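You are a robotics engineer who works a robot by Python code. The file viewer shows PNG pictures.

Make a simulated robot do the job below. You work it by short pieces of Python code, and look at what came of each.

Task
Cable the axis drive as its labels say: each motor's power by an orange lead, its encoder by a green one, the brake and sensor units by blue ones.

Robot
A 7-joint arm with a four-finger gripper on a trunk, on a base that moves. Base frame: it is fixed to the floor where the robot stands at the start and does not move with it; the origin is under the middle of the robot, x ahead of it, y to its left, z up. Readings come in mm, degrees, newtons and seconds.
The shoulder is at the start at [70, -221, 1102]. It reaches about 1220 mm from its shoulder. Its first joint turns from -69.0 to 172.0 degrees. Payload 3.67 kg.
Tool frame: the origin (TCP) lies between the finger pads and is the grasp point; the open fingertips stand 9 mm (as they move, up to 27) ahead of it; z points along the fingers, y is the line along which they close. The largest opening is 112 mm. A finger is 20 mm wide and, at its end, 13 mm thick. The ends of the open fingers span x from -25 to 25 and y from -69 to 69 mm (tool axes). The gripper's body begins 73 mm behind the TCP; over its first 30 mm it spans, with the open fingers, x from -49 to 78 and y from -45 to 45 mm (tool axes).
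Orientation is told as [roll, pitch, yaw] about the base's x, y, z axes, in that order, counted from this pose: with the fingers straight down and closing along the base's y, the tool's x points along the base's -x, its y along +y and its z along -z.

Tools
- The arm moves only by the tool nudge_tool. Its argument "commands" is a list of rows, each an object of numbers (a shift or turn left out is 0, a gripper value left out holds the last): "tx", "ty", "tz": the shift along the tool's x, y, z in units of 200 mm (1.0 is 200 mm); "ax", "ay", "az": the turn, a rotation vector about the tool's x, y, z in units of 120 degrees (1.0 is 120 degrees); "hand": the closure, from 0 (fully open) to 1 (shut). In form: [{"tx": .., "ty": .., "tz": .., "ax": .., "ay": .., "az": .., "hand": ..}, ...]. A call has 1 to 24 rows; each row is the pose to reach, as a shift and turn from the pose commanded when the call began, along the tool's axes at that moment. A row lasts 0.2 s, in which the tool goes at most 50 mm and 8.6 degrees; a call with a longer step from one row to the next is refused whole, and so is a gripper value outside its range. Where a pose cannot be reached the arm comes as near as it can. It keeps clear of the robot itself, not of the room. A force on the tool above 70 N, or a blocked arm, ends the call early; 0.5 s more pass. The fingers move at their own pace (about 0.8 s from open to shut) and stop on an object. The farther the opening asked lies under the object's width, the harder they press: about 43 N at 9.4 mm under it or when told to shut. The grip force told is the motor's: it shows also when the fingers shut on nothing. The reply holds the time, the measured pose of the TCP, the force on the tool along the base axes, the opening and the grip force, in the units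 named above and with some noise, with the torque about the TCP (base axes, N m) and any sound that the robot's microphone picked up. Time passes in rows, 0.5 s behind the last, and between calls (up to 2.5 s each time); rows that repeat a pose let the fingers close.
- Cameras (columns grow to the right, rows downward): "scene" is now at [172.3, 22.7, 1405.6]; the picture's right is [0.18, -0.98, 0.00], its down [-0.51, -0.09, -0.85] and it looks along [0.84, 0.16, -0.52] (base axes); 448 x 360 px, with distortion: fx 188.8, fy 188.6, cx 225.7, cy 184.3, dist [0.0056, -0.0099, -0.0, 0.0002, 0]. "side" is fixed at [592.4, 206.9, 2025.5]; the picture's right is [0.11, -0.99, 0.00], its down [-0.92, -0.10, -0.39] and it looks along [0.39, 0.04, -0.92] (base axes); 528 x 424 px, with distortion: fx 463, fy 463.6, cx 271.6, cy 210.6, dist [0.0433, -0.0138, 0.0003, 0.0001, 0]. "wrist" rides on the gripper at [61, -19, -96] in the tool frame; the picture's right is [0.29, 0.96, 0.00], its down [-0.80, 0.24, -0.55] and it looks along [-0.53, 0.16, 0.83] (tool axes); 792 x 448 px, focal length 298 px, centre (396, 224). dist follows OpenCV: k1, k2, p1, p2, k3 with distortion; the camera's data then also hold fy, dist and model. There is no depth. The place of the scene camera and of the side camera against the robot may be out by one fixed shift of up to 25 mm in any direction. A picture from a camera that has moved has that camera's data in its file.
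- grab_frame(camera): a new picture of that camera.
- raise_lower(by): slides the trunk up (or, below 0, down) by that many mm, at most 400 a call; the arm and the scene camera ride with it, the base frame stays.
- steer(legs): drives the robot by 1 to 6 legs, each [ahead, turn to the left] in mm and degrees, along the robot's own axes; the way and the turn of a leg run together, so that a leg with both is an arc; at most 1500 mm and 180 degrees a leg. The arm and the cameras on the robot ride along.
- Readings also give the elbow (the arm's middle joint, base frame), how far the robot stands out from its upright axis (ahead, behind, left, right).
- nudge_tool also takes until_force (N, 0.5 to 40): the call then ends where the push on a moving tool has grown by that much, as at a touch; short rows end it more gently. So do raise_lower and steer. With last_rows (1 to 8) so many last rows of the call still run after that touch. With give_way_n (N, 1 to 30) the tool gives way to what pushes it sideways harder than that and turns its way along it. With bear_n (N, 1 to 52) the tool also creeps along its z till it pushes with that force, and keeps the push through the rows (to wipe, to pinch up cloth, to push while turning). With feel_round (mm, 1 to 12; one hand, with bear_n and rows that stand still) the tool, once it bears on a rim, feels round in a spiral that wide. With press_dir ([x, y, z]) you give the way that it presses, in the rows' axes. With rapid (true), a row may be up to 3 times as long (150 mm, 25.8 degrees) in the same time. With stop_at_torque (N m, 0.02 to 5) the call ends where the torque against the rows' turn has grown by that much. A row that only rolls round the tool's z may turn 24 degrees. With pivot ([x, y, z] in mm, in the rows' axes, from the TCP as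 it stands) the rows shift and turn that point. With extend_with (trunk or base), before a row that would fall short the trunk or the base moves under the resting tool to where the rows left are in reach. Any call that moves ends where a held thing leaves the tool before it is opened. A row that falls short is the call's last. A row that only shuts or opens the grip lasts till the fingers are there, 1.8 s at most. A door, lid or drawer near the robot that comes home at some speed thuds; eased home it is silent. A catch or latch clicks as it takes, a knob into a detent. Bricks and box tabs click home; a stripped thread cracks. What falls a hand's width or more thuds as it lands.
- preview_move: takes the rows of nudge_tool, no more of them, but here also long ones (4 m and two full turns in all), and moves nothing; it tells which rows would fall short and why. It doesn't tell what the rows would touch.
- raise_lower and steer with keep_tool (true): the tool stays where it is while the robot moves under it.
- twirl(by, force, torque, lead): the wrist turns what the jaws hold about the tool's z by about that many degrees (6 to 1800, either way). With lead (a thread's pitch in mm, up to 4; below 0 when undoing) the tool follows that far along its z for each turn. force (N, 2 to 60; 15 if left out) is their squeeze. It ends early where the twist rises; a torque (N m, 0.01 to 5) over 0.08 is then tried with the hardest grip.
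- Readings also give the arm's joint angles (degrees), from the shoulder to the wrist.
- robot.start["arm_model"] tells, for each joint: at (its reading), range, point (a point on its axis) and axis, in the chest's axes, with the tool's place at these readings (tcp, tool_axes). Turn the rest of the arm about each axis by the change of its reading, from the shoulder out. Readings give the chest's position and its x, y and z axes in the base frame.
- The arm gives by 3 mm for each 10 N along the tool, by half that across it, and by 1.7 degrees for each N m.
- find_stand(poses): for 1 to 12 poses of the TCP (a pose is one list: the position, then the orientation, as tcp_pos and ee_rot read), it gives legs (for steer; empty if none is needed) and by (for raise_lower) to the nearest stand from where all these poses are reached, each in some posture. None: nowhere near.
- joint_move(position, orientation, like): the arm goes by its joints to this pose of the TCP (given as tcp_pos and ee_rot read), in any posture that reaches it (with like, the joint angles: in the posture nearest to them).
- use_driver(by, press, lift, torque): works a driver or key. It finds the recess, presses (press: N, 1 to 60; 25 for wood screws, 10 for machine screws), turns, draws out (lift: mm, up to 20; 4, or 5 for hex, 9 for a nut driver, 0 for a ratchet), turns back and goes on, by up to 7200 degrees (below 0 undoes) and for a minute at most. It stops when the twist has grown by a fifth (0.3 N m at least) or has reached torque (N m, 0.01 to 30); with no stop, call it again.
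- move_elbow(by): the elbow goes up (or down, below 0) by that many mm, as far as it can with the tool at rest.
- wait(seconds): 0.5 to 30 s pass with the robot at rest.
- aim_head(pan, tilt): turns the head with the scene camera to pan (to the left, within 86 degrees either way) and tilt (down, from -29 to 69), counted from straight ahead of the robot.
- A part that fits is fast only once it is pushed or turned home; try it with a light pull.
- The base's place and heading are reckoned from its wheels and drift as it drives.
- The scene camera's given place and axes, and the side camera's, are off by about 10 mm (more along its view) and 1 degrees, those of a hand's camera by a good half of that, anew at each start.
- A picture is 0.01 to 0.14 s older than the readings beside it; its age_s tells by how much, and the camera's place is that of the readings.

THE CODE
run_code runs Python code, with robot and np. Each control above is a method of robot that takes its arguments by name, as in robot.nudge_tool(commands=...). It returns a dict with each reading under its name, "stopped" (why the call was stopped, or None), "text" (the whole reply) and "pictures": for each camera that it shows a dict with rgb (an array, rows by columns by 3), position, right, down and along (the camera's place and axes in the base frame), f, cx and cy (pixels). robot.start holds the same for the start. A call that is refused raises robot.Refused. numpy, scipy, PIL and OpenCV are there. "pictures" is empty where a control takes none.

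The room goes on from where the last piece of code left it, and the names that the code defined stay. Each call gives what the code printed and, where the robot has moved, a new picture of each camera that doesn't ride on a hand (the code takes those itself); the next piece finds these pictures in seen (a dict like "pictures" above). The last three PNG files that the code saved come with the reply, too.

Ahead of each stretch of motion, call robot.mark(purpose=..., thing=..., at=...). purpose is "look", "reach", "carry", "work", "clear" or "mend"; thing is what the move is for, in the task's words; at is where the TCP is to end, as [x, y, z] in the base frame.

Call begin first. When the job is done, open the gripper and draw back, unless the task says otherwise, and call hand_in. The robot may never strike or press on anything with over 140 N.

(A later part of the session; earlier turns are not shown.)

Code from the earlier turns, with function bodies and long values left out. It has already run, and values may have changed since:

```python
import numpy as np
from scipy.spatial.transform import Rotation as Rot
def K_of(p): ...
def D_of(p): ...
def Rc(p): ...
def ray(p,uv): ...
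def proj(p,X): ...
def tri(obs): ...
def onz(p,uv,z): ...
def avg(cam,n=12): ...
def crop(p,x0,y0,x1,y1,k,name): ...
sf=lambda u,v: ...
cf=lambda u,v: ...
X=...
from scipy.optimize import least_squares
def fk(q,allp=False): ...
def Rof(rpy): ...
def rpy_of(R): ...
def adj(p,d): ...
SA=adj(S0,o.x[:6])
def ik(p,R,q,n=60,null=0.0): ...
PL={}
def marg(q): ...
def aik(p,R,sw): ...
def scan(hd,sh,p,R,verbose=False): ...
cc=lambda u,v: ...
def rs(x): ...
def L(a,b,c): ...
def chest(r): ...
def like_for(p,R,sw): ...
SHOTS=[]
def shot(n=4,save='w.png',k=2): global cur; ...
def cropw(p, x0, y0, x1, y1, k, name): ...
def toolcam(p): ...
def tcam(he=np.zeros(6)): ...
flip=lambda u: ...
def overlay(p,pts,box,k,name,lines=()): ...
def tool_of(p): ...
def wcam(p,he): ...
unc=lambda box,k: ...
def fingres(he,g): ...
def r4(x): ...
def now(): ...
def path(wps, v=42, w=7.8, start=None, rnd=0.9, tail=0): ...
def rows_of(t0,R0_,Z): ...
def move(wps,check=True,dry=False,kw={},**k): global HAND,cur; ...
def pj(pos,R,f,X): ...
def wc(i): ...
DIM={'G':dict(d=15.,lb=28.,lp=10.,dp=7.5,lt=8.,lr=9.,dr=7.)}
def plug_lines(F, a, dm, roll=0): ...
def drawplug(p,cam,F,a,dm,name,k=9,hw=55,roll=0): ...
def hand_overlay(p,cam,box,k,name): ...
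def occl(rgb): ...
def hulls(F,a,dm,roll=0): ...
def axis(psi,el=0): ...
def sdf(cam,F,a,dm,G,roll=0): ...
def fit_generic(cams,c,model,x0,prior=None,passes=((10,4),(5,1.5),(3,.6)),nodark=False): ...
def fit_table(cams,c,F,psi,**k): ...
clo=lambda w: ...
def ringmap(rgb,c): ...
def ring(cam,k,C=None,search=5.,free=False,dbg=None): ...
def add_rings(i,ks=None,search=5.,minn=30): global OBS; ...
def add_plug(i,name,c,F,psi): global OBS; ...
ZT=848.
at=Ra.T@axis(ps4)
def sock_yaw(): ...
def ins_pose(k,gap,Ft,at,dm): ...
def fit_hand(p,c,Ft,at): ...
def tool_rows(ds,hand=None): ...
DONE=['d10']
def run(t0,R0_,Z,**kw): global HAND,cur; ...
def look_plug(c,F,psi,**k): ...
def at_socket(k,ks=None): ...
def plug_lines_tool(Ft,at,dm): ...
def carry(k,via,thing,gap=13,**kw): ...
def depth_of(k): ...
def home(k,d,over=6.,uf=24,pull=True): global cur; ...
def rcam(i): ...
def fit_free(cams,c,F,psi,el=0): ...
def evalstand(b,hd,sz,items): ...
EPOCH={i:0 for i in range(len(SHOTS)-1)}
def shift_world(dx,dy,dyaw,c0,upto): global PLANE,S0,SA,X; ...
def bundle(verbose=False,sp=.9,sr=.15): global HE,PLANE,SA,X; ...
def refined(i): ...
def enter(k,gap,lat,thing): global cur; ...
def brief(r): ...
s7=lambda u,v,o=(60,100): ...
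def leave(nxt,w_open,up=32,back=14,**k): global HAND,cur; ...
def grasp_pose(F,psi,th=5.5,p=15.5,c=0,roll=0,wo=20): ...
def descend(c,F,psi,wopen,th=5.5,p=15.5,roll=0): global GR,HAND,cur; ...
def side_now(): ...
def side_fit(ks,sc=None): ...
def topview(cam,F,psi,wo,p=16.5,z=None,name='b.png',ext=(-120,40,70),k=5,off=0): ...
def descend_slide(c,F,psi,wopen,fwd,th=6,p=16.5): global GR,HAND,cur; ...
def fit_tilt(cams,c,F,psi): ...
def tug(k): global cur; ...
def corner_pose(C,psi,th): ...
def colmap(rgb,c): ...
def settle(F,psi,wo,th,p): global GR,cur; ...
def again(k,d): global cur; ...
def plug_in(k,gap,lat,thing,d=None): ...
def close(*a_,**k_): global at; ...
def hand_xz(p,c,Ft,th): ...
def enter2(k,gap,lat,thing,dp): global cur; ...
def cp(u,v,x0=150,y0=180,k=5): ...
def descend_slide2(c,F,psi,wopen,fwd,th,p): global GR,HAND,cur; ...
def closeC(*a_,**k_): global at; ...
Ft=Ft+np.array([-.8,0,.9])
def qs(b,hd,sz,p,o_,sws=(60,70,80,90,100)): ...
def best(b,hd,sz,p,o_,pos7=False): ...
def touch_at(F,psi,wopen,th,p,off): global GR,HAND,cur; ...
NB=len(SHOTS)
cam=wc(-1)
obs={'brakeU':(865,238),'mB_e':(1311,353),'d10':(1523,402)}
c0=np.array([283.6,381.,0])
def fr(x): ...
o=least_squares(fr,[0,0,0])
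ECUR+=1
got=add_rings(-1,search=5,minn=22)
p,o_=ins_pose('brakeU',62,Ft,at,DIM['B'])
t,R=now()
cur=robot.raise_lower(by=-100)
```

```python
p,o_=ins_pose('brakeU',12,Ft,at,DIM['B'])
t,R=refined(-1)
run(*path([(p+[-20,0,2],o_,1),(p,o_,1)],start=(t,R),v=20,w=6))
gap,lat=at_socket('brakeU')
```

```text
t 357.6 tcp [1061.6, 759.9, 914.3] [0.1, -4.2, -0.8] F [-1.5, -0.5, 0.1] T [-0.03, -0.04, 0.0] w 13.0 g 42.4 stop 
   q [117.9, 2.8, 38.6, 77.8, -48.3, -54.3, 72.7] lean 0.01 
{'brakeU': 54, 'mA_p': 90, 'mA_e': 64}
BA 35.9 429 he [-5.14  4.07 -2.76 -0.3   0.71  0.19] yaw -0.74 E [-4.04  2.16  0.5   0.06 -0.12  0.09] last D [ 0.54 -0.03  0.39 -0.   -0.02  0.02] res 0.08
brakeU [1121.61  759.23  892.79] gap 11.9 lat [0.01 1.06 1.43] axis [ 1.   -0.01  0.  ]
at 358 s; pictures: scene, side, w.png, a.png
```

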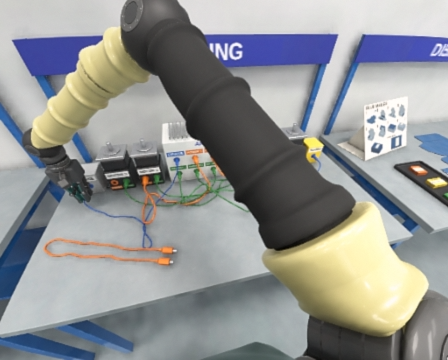

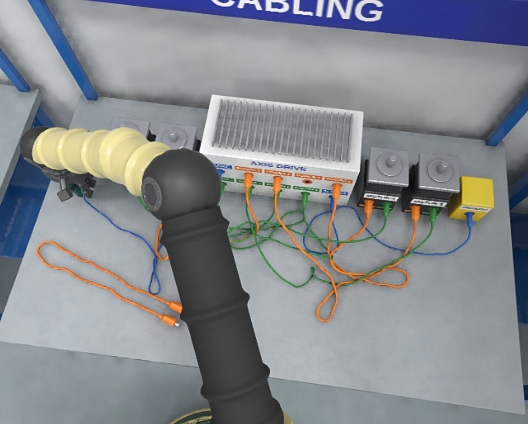

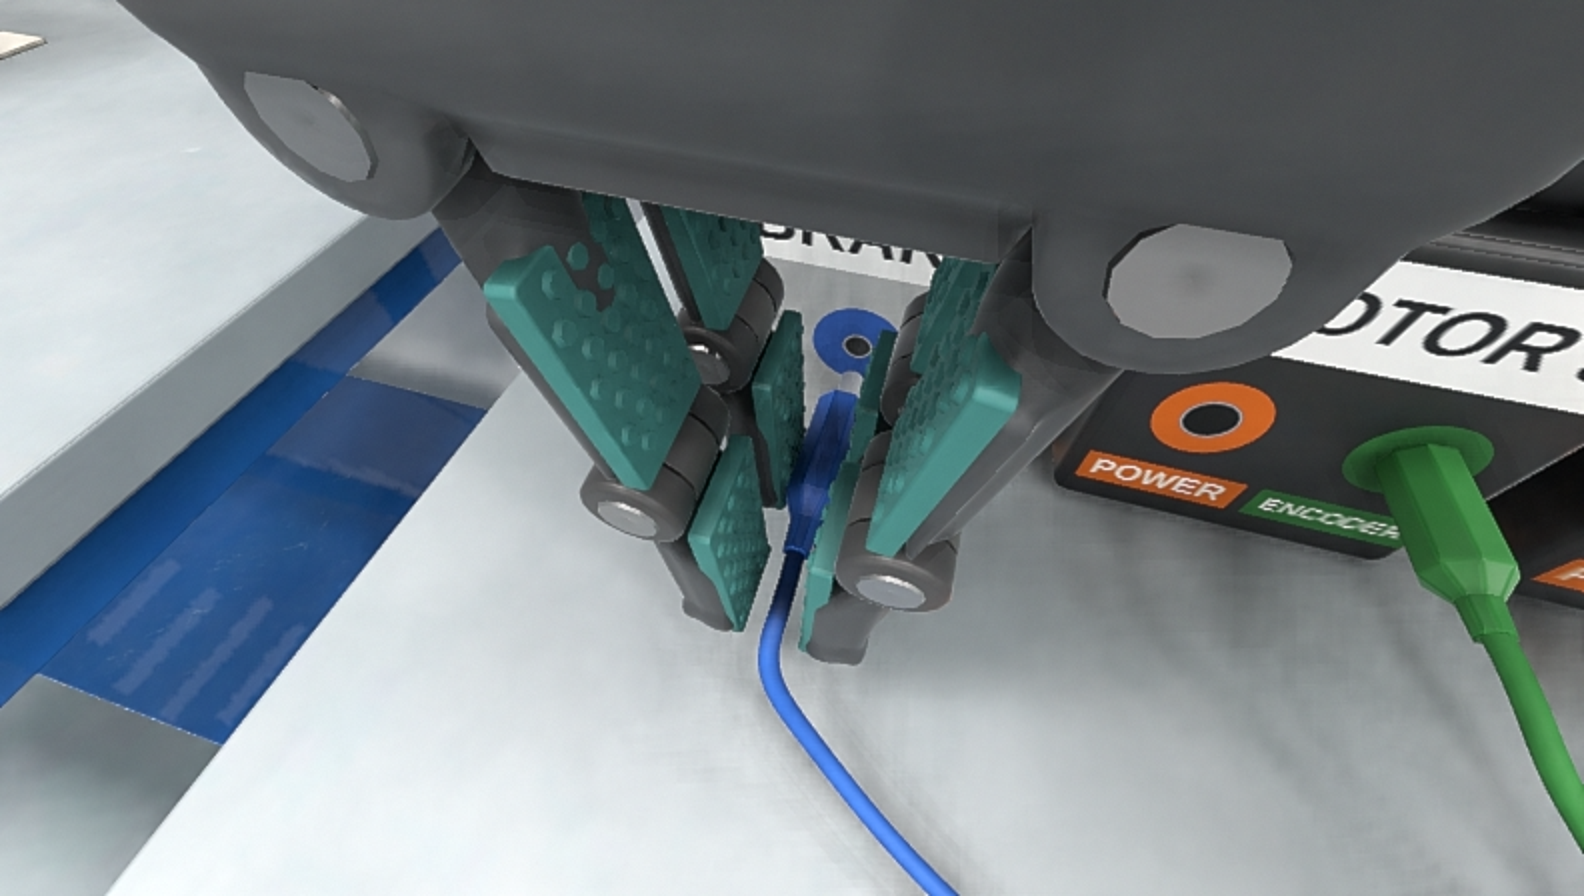

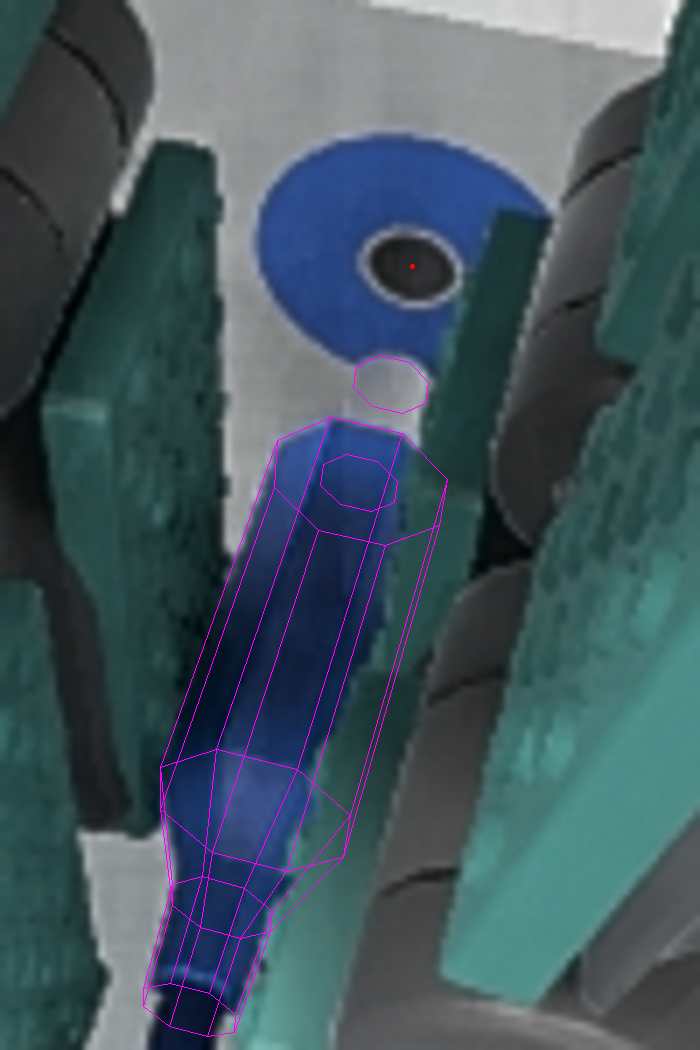

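```python
plug_in('brakeU',gap,lat,'blue plug into the BRAKE unit')
print(DONE)
sc=side_fit(['O1b'])
print(PL['O1a'])
crop(sc,110,250,210,340,9,'b.png')
S=robot.grab_frame(camera='scene')['pictures']['scene'];crop(S,100,200,200,280,9,'c.png')
```

```text
t 360.0 tcp [1079.3, 760.0, 917.6] [0.0, -3.8, -1.0] F [-1.2, -0.1, 1.3] T [-0.03, -0.04, 0.07] w 13.0 g 43.1 stop stopped in row 10: the force on the tool changed by as much 
   q [116.5, 3.2, 39.4, 74.8, -48.3, -56.4, 70.9] lean 0.01 
depth 5.8 [-0.   -0.27  0.94]
t 361.6 tcp [1082.8, 760.7, 918.0] [-0.3, -3.1, -1.2] F [-14.8, -4.0, 1.1] T [-0.08, 0.26, -0.19] w 13.0 g 42.5 stop 
   q [115.8, 3.1, 39.5, 73.1, -47.5, -57.6, 69.8] lean 0.05 ['heard: snap']
depth 10.3 [0.   0.32 1.42] snap True
t 362.2 tcp [1083.5, 760.5, 918.2] [-0.1, -3.9, -1.2] F [3.5, -0.8, -0.2] T [-0.03, -0.07, -0.03] w 13.0 g 42.7 stop 
   q [116.4, 3.0, 39.1, 74.1, -48.0, -56.5, 70.5] lean 0.04 
pull 3.5 depth 10.8
seated True
['d10', 'mB_e', 'd14', 'sens', 'd13', 'mC_e', 'mC_p', 'd04', 'd12', 'mA_e', 'mD_p', 'd02', 'd11', 'mD_e', 'mB_p', 'd01', 'd00', 'brakeU']
O1b [749.95 469.2  857.25] -107.7 moved 1.0 e 0.11
(array([783.85, 458.92, 857.25]), np.float64(-109.03786344602914))
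at 362 s; pictures: scene, side, a.png, b.png, c.png
```

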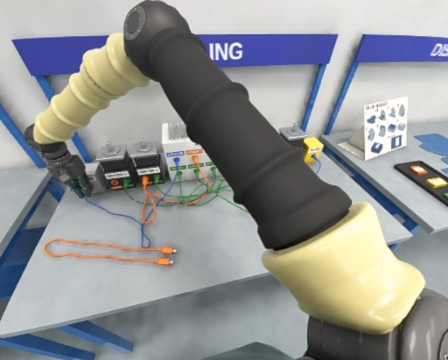

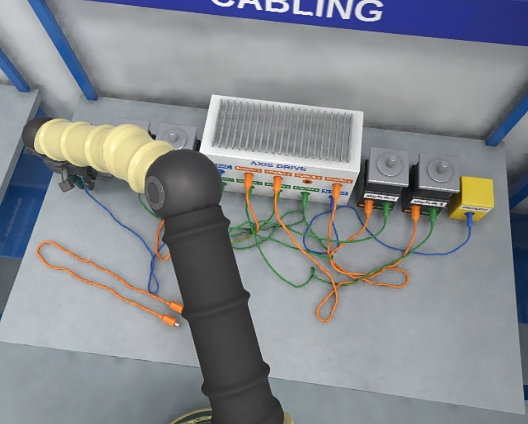

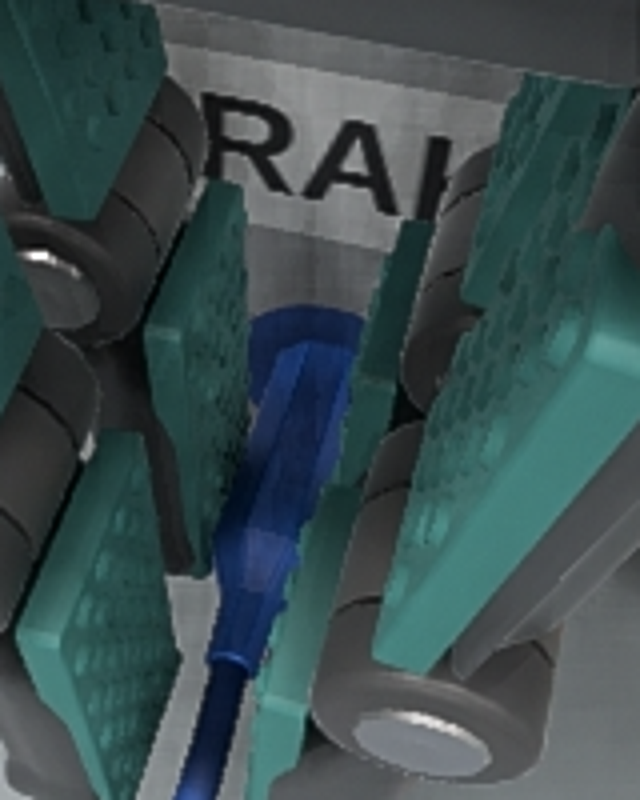

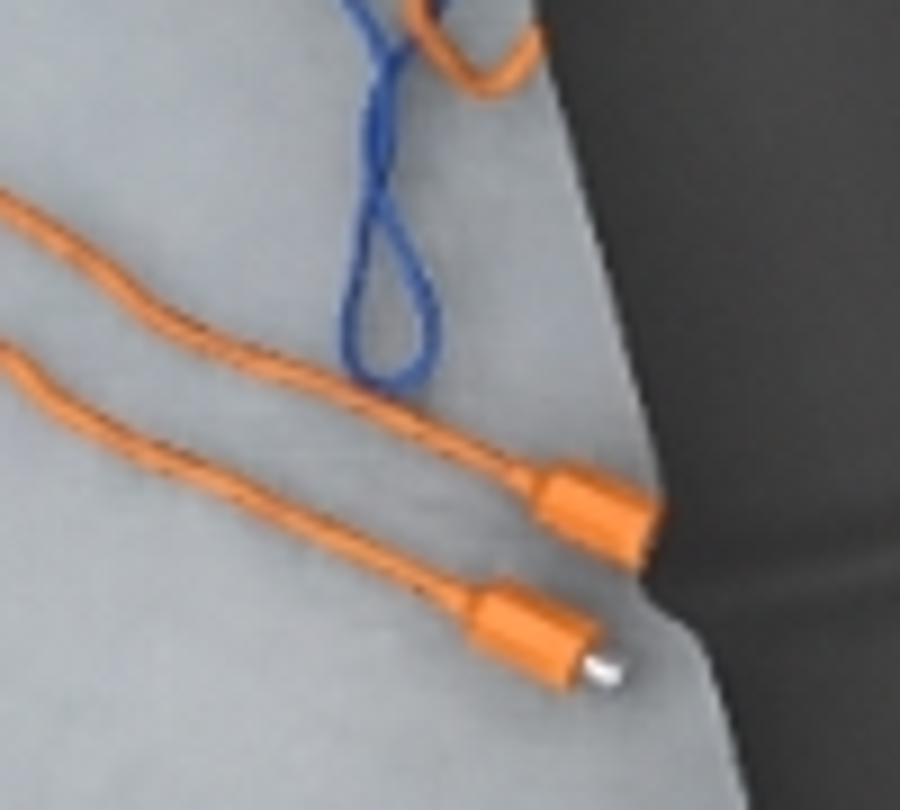

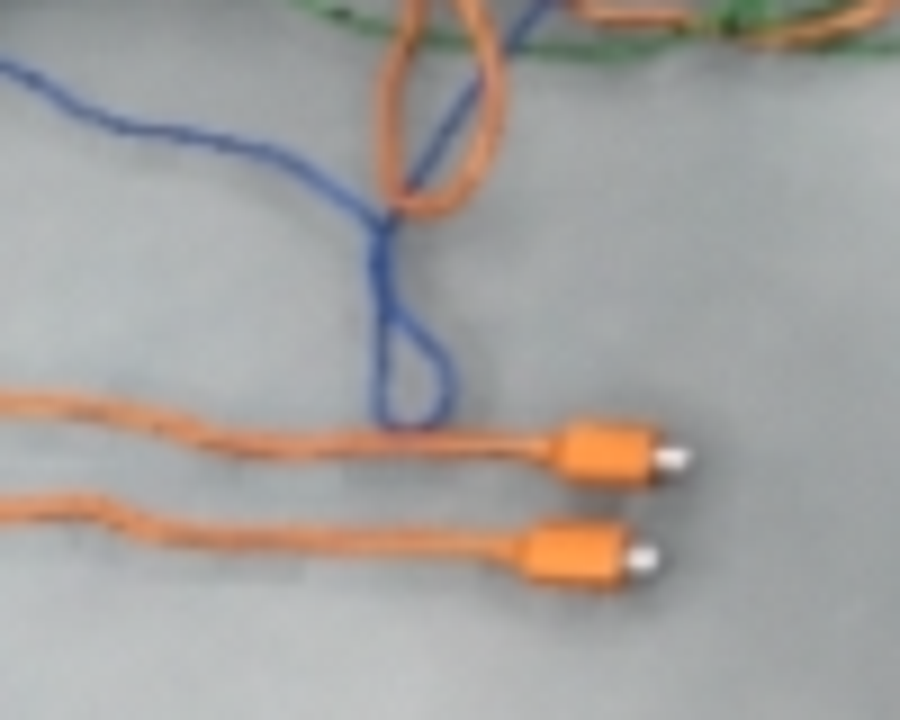

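```python
F,psi=PL['O1a']
g,o_=grasp_pose(F,psi,th=6,p=17)
robot.mark(purpose='reach',thing='orange lead for MOTOR 3 power, first plug',at=[float(v) for v in g])
r_=leave([([1030,745,975],[0,-4,-10],clo(26)),([900,610,985],[0,-5,-60],clo(26)),([815,520,945],[0,-6,-101],clo(26)),(g+[0,0,29],o_,clo(26))],26,v=38,w=7.5)
if r_ is not None:
    F,psi=look_plug('O',F,psi)
    topview(wc(-1),F,psi,24,p=17,z=ZT+9)
    print(fit_tilt([wc(-1)],'O',F,psi))
```

```text
t 366.4 tcp [799.1, 500.4, 904.6] [0.4, -5.9, -108.8] F [-0.2, 0.2, 0.5] T [0.0, 0.04, -0.01] w 27.0 g 0.1 stop 
   q [147.5, -10.0, 15.1, 130.2, -8.7, -21.0, 157.8] lean 0.02 
plug [784.33 453.69 857.25] -107.6 fit 0.13 947 in tool [-41.79  -0.52  52.22]
(array([ 784.41,  453.93, -107.44,   -1.54]), np.float64(0.13))
at 366 s; pictures: scene, side, w.png, a.png, b.png
```

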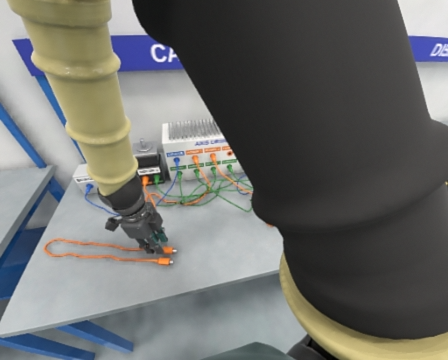

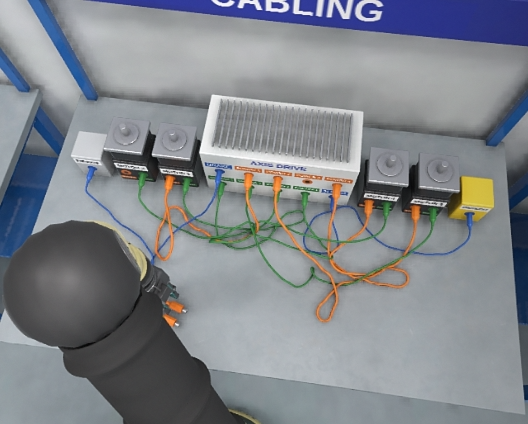

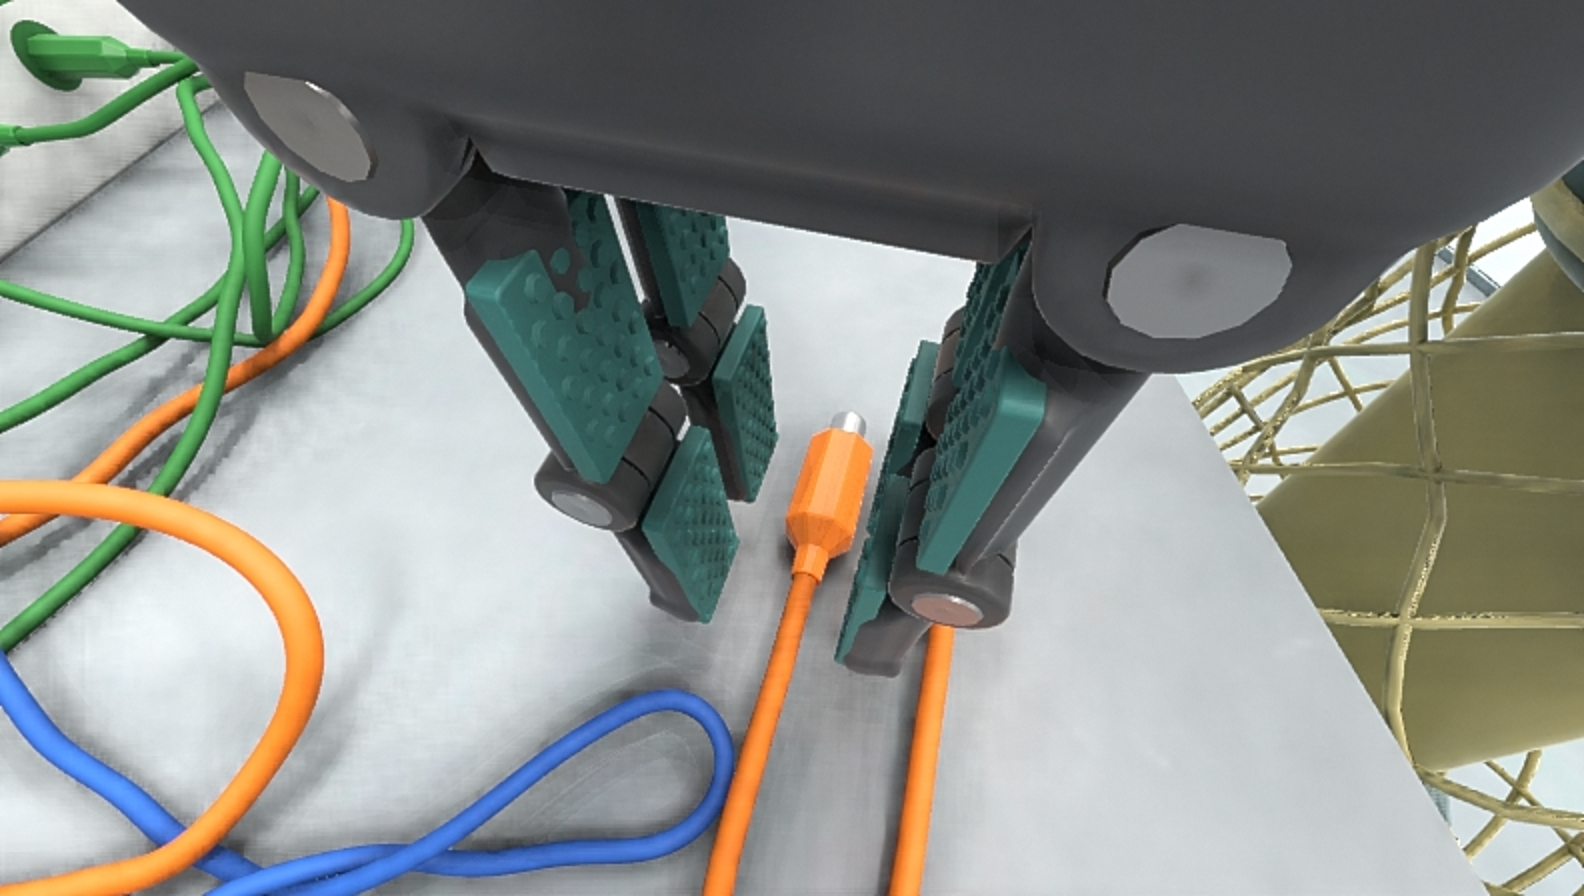

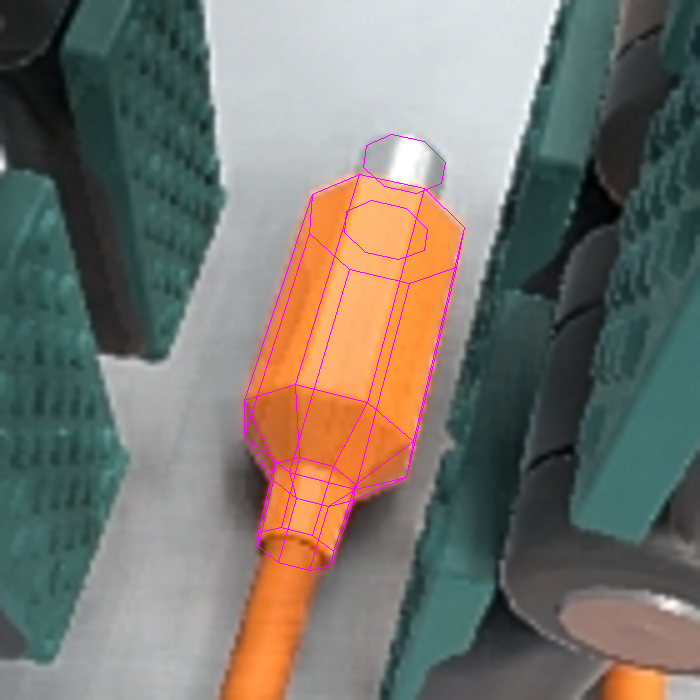

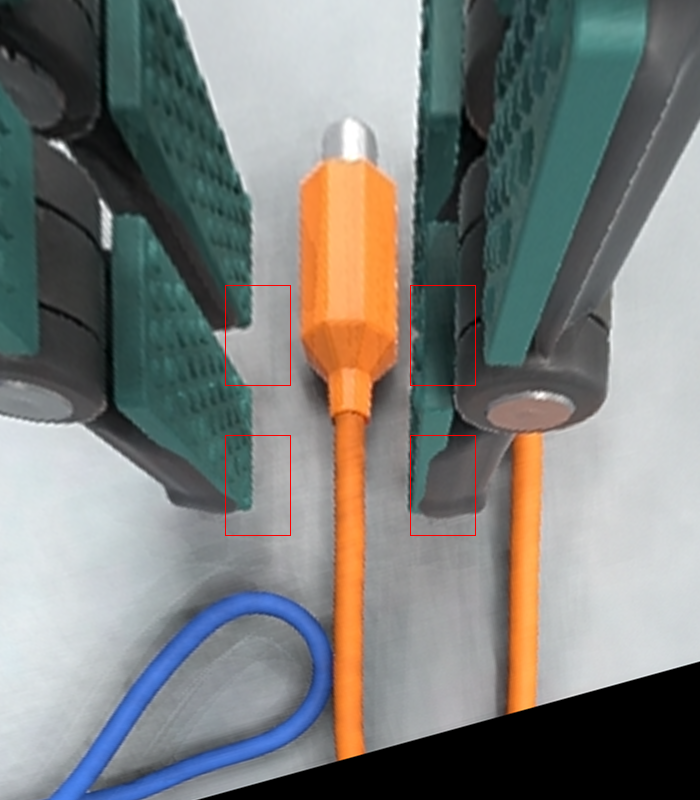

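```python
a=axis(psi);s=np.cross([0,0,1.],a)
F2=F+s*1.9
if descend('O',F2,psi,26,th=6,p=17) and close('O',F2,psi):
    t,R=now(); carry('mA_p',[(t+[4,6,55],[0,-6,-103],1),([865,595,985],[0,-6,-58],1),([980,665,945],[0,-6,-10],1)],'orange lead, first plug to MOTOR 3 POWER',v=32,w=7.5)
    gap,lat=at_socket('mA_p')
```

```text
t 368.6 tcp [798.4, 499.8, 880.3] [0.2, -6.4, -108.0] F [-0.7, 0.1, 2.0] T [0.04, 0.0, 0.02] w 27.0 g 0.3 stop stopped in row 8: the force on the tool changed by as much a
   q [144.5, -11.4, 14.4, 129.7, -8.6, -18.7, 157.1] lean 0.01 
touch height error 2.1
t 369.1 tcp [797.8, 499.0, 879.7] [0.2, -6.4, -107.9] F [0.4, 0.8, 0.7] T [0.01, -0.02, 0.01] w 18.4 g 42.9 stop 
   q [144.5, -11.5, 14.4, 129.8, -8.5, -18.7, 157.1] lean 0.01 
z above contact 1.4
in hand [-41.75  -0.05  25.5 ] [-0.99  0.01  0.11] fit 0.122 546
t 373.2 tcp [1052.6, 668.6, 912.9] [0.1, -5.8, -0.8] F [-0.4, 0.5, 0.2] T [0.02, -0.01, 0.02] w 18.4 g 42.8 stop 
   q [124.8, 7.1, 31.6, 90.8, -48.9, -45.8, 73.2] lean 0.01 
{'mA_p': 59, 'mB_p': 66, 'mB_e': 33}
BA 36.5 435 he [-5.13  4.07 -2.78 -0.3   0.7   0.19] yaw -0.73 E [-3.53  2.08  0.51  0.58 -0.2   0.1 ] last D [-0.59 -0.03 -0.08 -0.04  0.01 -0.02] res 0.23
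mA_p [1120.83  666.97  892.83] gap 13.1 lat [-0.01 -0.91  1.22] axis [ 1.   -0.01 -0.  ]
at 373 s; pictures: scene, side, b.png, w.png, a.png
```

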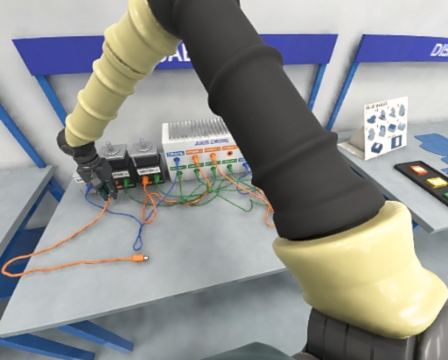

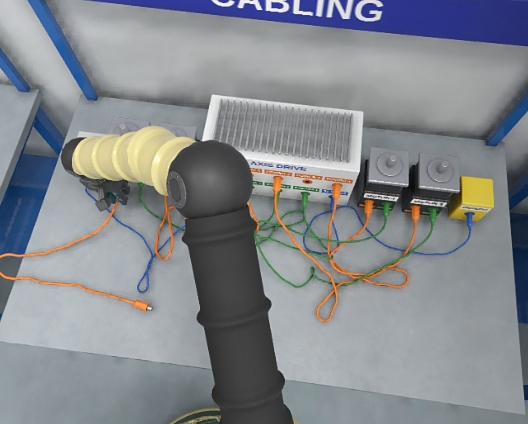

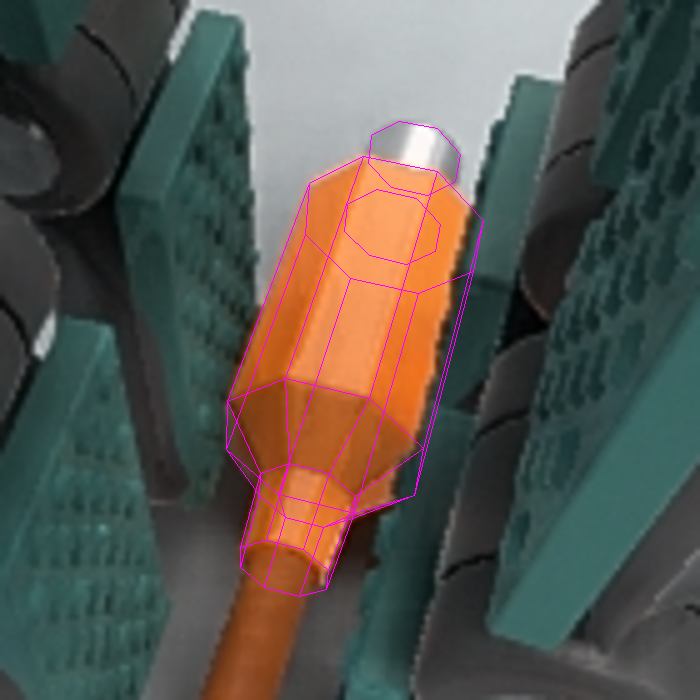

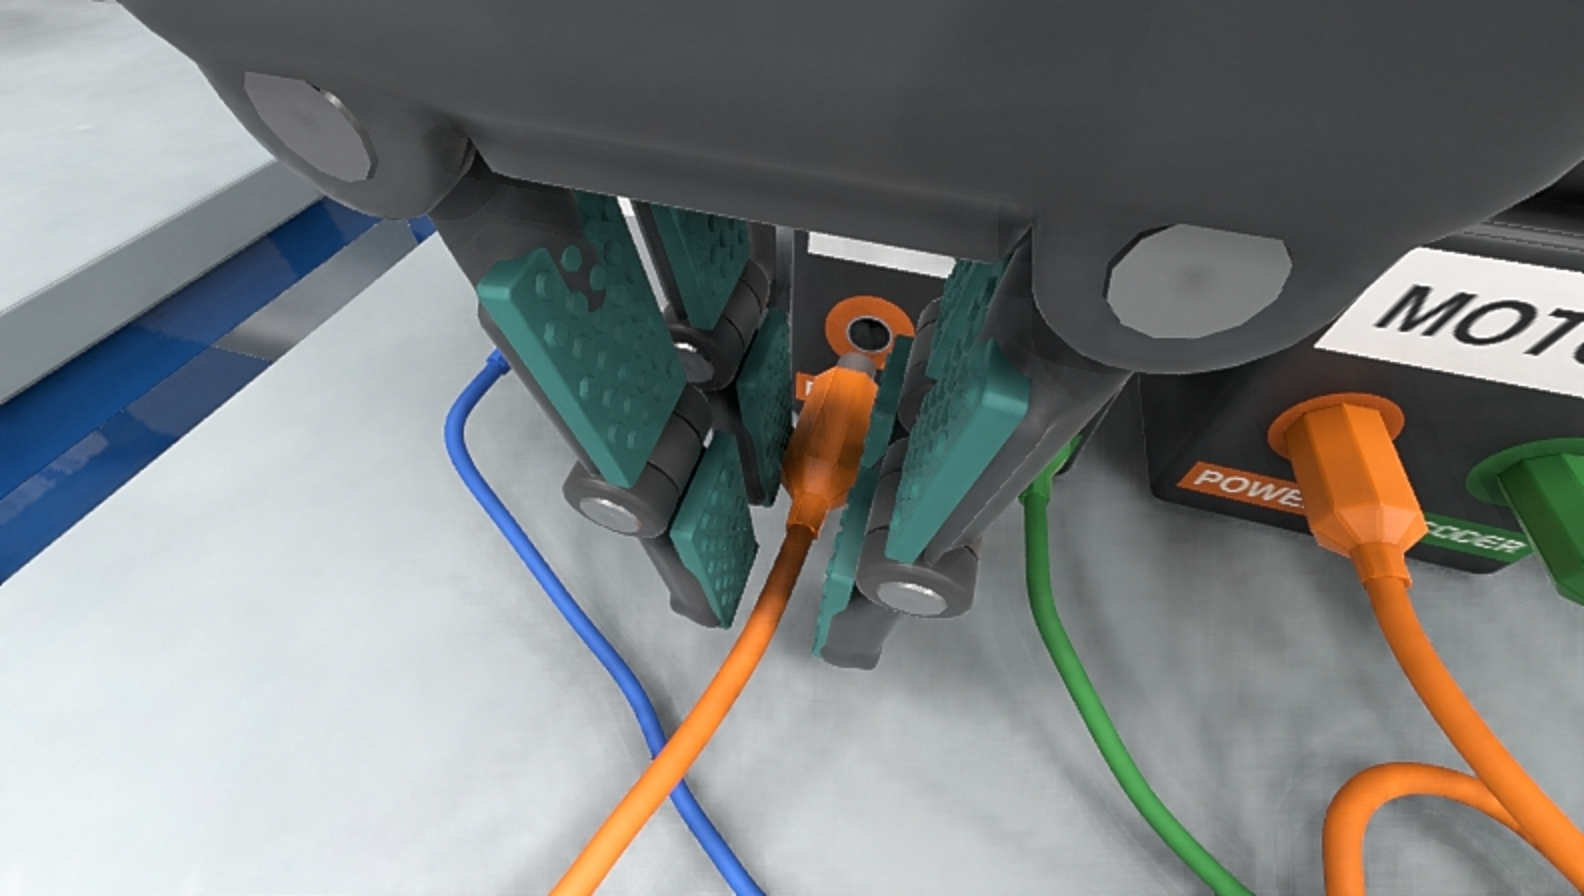

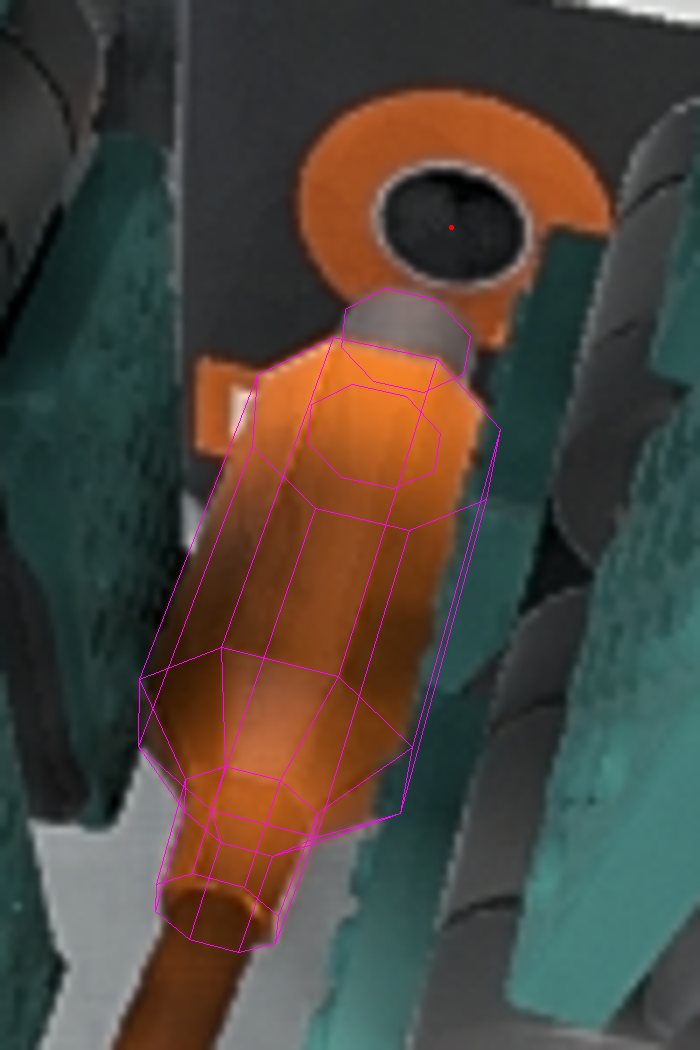

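```python
plug_in('mA_p',gap,lat,'orange plug into MOTOR 3 POWER')
sc=side_now();crop(sc,0,200,200,340,6,'b.png')
```

```text
t 376.0 tcp [1071.7, 667.7, 916.0] [0.1, -5.8, -0.8] F [-2.5, 0.5, 1.4] T [0.04, 0.02, -0.02] w 18.4 g 42.9 stop stopped in row 10: the force on the tool changed by as much 
   q [124.0, 7.4, 31.5, 88.3, -48.2, -46.9, 71.0] lean 0.01 
depth 5.7 [0.   0.02 1.22]
t 377.6 tcp [1076.3, 668.0, 916.4] [0.0, -5.6, -1.0] F [-16.4, -2.1, 3.4] T [-0.05, 0.14, -0.17] w 18.4 g 42.5 stop 
   q [123.4, 7.5, 31.6, 87.1, -47.6, -47.7, 70.1] lean 0.06 ['heard: snap']
depth 9.7 [0.   0.16 1.51] snap True
t 378.4 tcp [1076.1, 667.8, 916.0] [0.1, -6.2, -0.8] F [4.8, -0.2, 0.1] T [0.0, -0.15, -0.02] w 18.4 g 43.1 stop 
   q [123.9, 7.3, 31.2, 87.8, -47.9, -46.9, 70.6] lean 0.03 
pull 4.8 depth 9.8
seated True
at 378 s; pictures: scene, side, a.png, b.png
```

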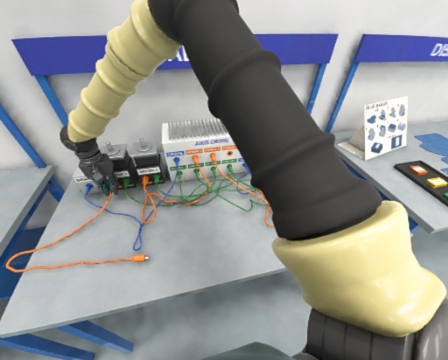

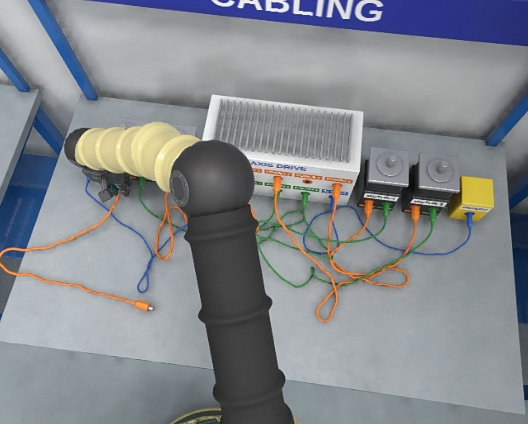

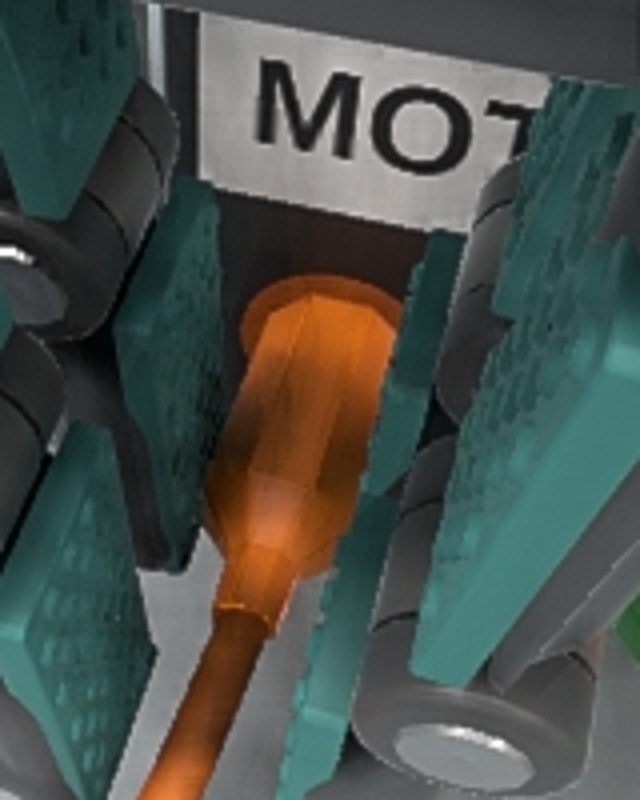

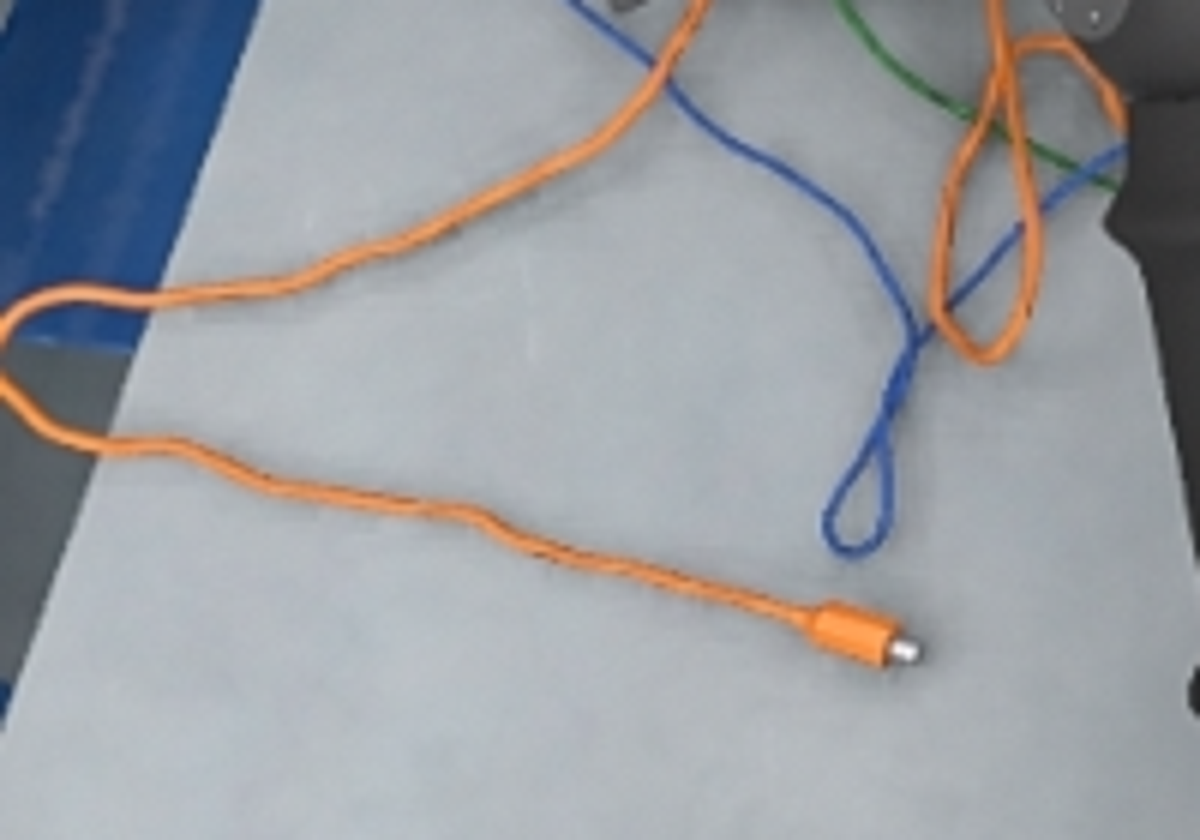

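```python
PL['O1b']=(onz(SA,cp(890,646,0,200,6),857.25),-100.);side_fit(['O1b'],sc)
F,psi=PL['O1b']
g,o_=grasp_pose(F,psi,th=3,p=14);print(g,o_)
c,A=chest(cur);qs(c[:2],22.7,c[2],g,o_,sws=(78,84,90,96))
print(np.linalg.norm(X['d03']-X['mA_p']))
```

```text
O1b [780.38 541.49 857.25] -99.7 moved 1.5 e 0.11
[787.17 581.27 876.97] [0, -3, np.float64(-99.69707007541781)]
    78 [ 140.   -6.   26.  125.  -37.  -23. -179.] m -7
    84 [142. -11.  23. 125. -22. -20. 168.] m 4
    90 [144. -15.  20. 125.  -5. -19. 152.] m 8
    96 [146. -20.  18. 125.  13. -19. 136.] m 3
487.8373425910581
at 378 s; pictures: none, as the robot has not moved
```

```python
robot.mark(purpose='reach',thing='orange lead for MOTOR 3 power, second plug',at=[float(v) for v in g])
r_=leave([([1025,662,972],[0,-6,-9],clo(28)),([900,630,980],[0,-5,-52],clo(28)),([805,590,945],[0,-3,-92],clo(28)),(g+[0,0,29],o_,clo(28))],28,v=36,w=7.5)
if r_ is not None:
    F,psi=look_plug('O',F,psi)
    topview(wc(-1),F,psi,28,p=14,z=ZT+5)
    print(fit_tilt([wc(-1)],'O',F,psi))
```

```text
t 382.3 tcp [786.8, 579.2, 908.6] [0.1, -3.0, -99.5] F [0.1, 0.2, -0.7] T [0.01, 0.02, 0.03] w 28.8 g 0.1 stop 
   q [147.0, -13.0, 21.5, 125.3, -8.3, -22.2, 154.7] lean 0.01 
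plug [780.56 539.9  857.25] -100.3 fit 0.081 980 in tool [-38.28  -0.81  51.57]
(array([ 780.61,  540.2 , -100.06,   -1.96]), np.float64(0.075))
at 382 s; pictures: scene, side, w.png, a.png, b.png
```

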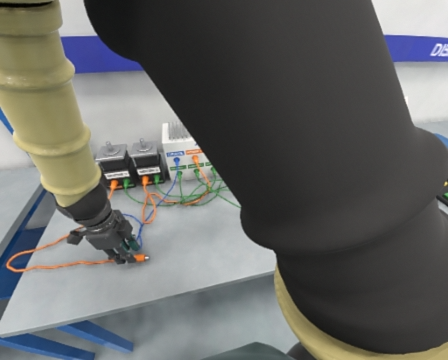

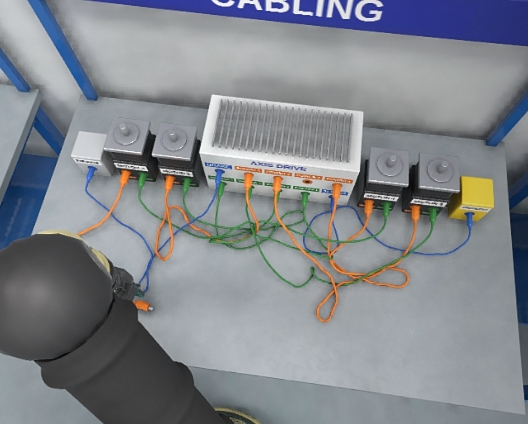

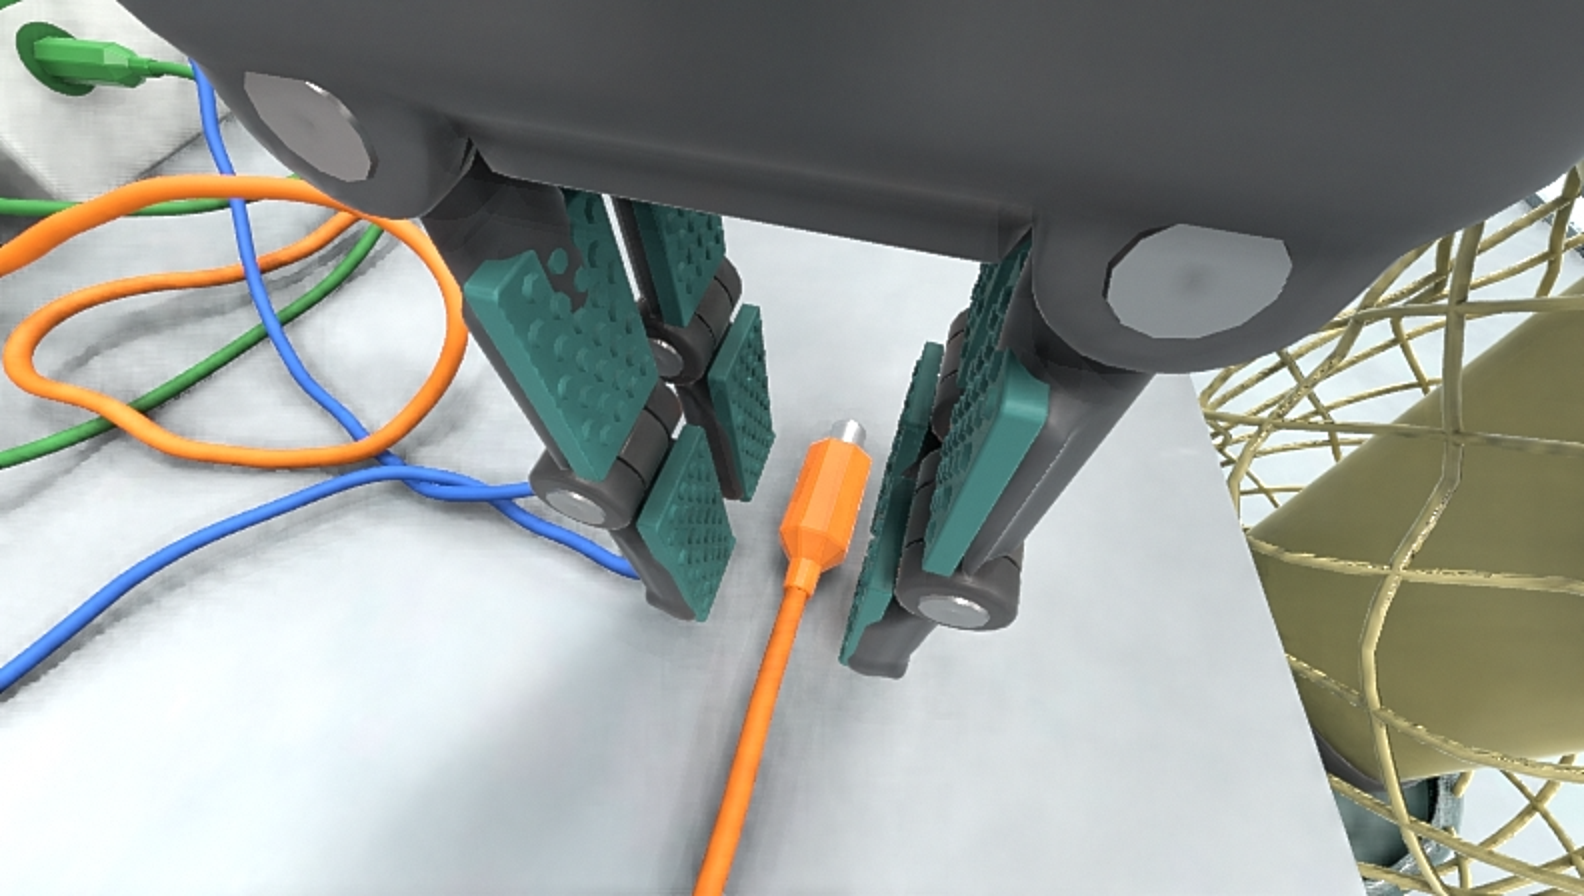

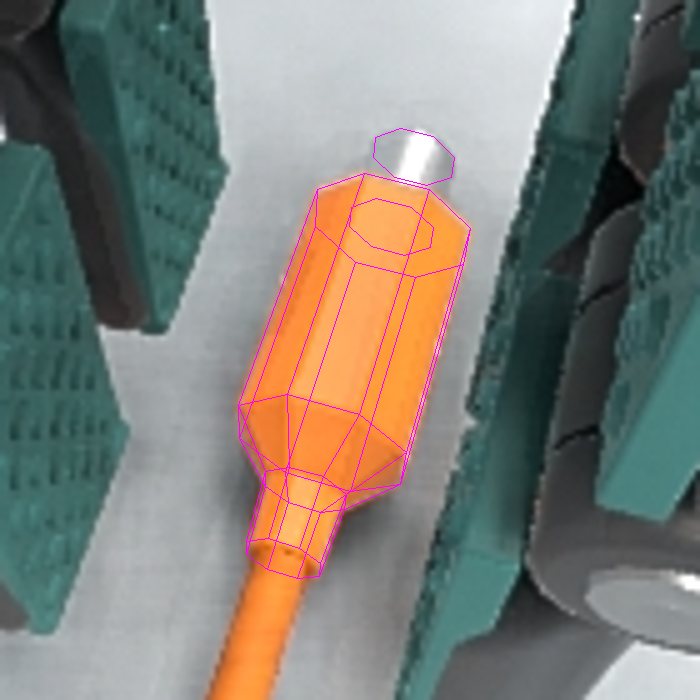

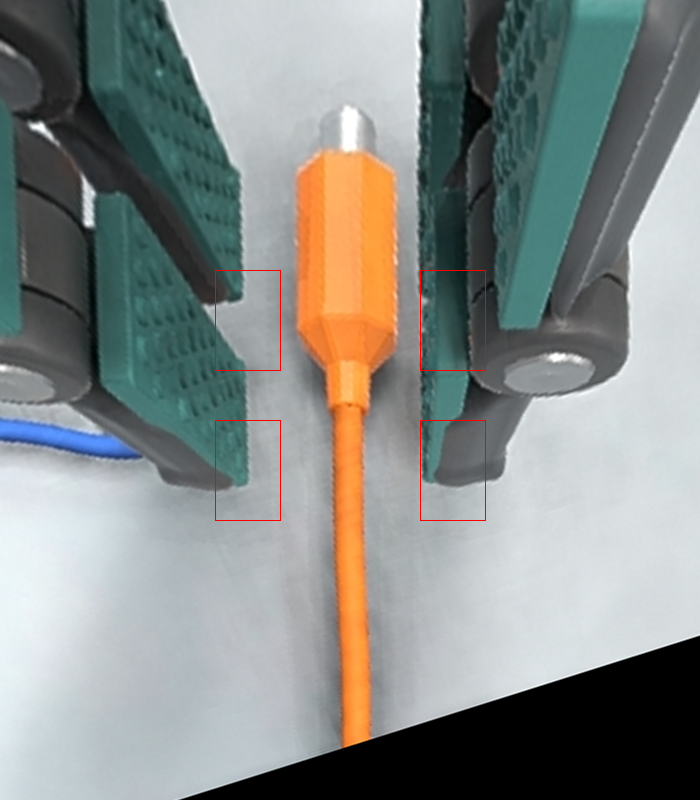

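```python
a=axis(psi);s=np.cross([0,0,1.],a)
F2=F-s*1.3
if descend('O',F2,psi,28,th=3,p=14) and close('O',F2,psi):
    t,R=now(); carry('d03',[(t+[2,-8,60],[0,-3,-95],1),([825,460,1010],[0,-3,-66],1),([900,250,1040],[0,-3,-25],1),([990,185,1008],[0,-3,-5],1)],'orange lead, second plug to POWER 3 on the drive',v=32,w=7.5)
    gap,lat=at_socket('d03')
```

```text
t 384.4 tcp [787.0, 580.4, 879.1] [0.0, -3.4, -100.3] F [0.8, 1.1, 0.5] T [0.0, 0.03, 0.0] w 28.8 g 0.1 stop stopped in row 8: the force on the tool changed by as much a
   q [143.7, -14.2, 21.0, 124.8, -10.1, -19.9, 157.6] lean 0.01 
touch height error 2.1
t 385.0 tcp [787.2, 580.3, 879.0] [0.0, -3.5, -100.3] F [0.3, -0.3, -0.2] T [-0.02, 0.0, -0.02] w 18.4 g 42.3 stop 
   q [143.7, -14.2, 21.0, 124.7, -10.1, -19.9, 157.6] lean 0.01 
z above contact 1.4
in hand [-39.66  -0.39  22.  ] [-1.   -0.01  0.05] fit 0.085 487
t 389.6 tcp [1047.3, 182.0, 986.5] [0.0, -3.2, -0.8] F [0.2, -0.2, -0.8] T [-0.01, 0.0, -0.05] w 18.7 g 42.6 stop 
   q [157.6, 46.4, 0.8, 114.8, -60.7, -50.5, 48.2] lean 0.03 
{'mB_p': 25, 'mB_e': 31, 'd00': 68, 'd01': 30, 'd03': 78, 'd10': 25, 'd11': 37, 'd14': 53, 'mC_p': 64, 'mC_e': 55}
BA 39.9 455 he [-5.13  4.09 -2.79 -0.3   0.7   0.2 ] yaw -0.81 E [-4.31  2.04  0.44 -0.25 -0.3   0.03] last D [ 0.54  0.23 -0.38  0.04  0.03 -0.05] res 0.98
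d03 [1113.97  184.55  965.95] gap 14.9 lat [ 0.06  4.07 -0.13] axis [ 1.   -0.01 -0.01]
at 390 s; pictures: scene, side, b.png, w.png, a.png
```

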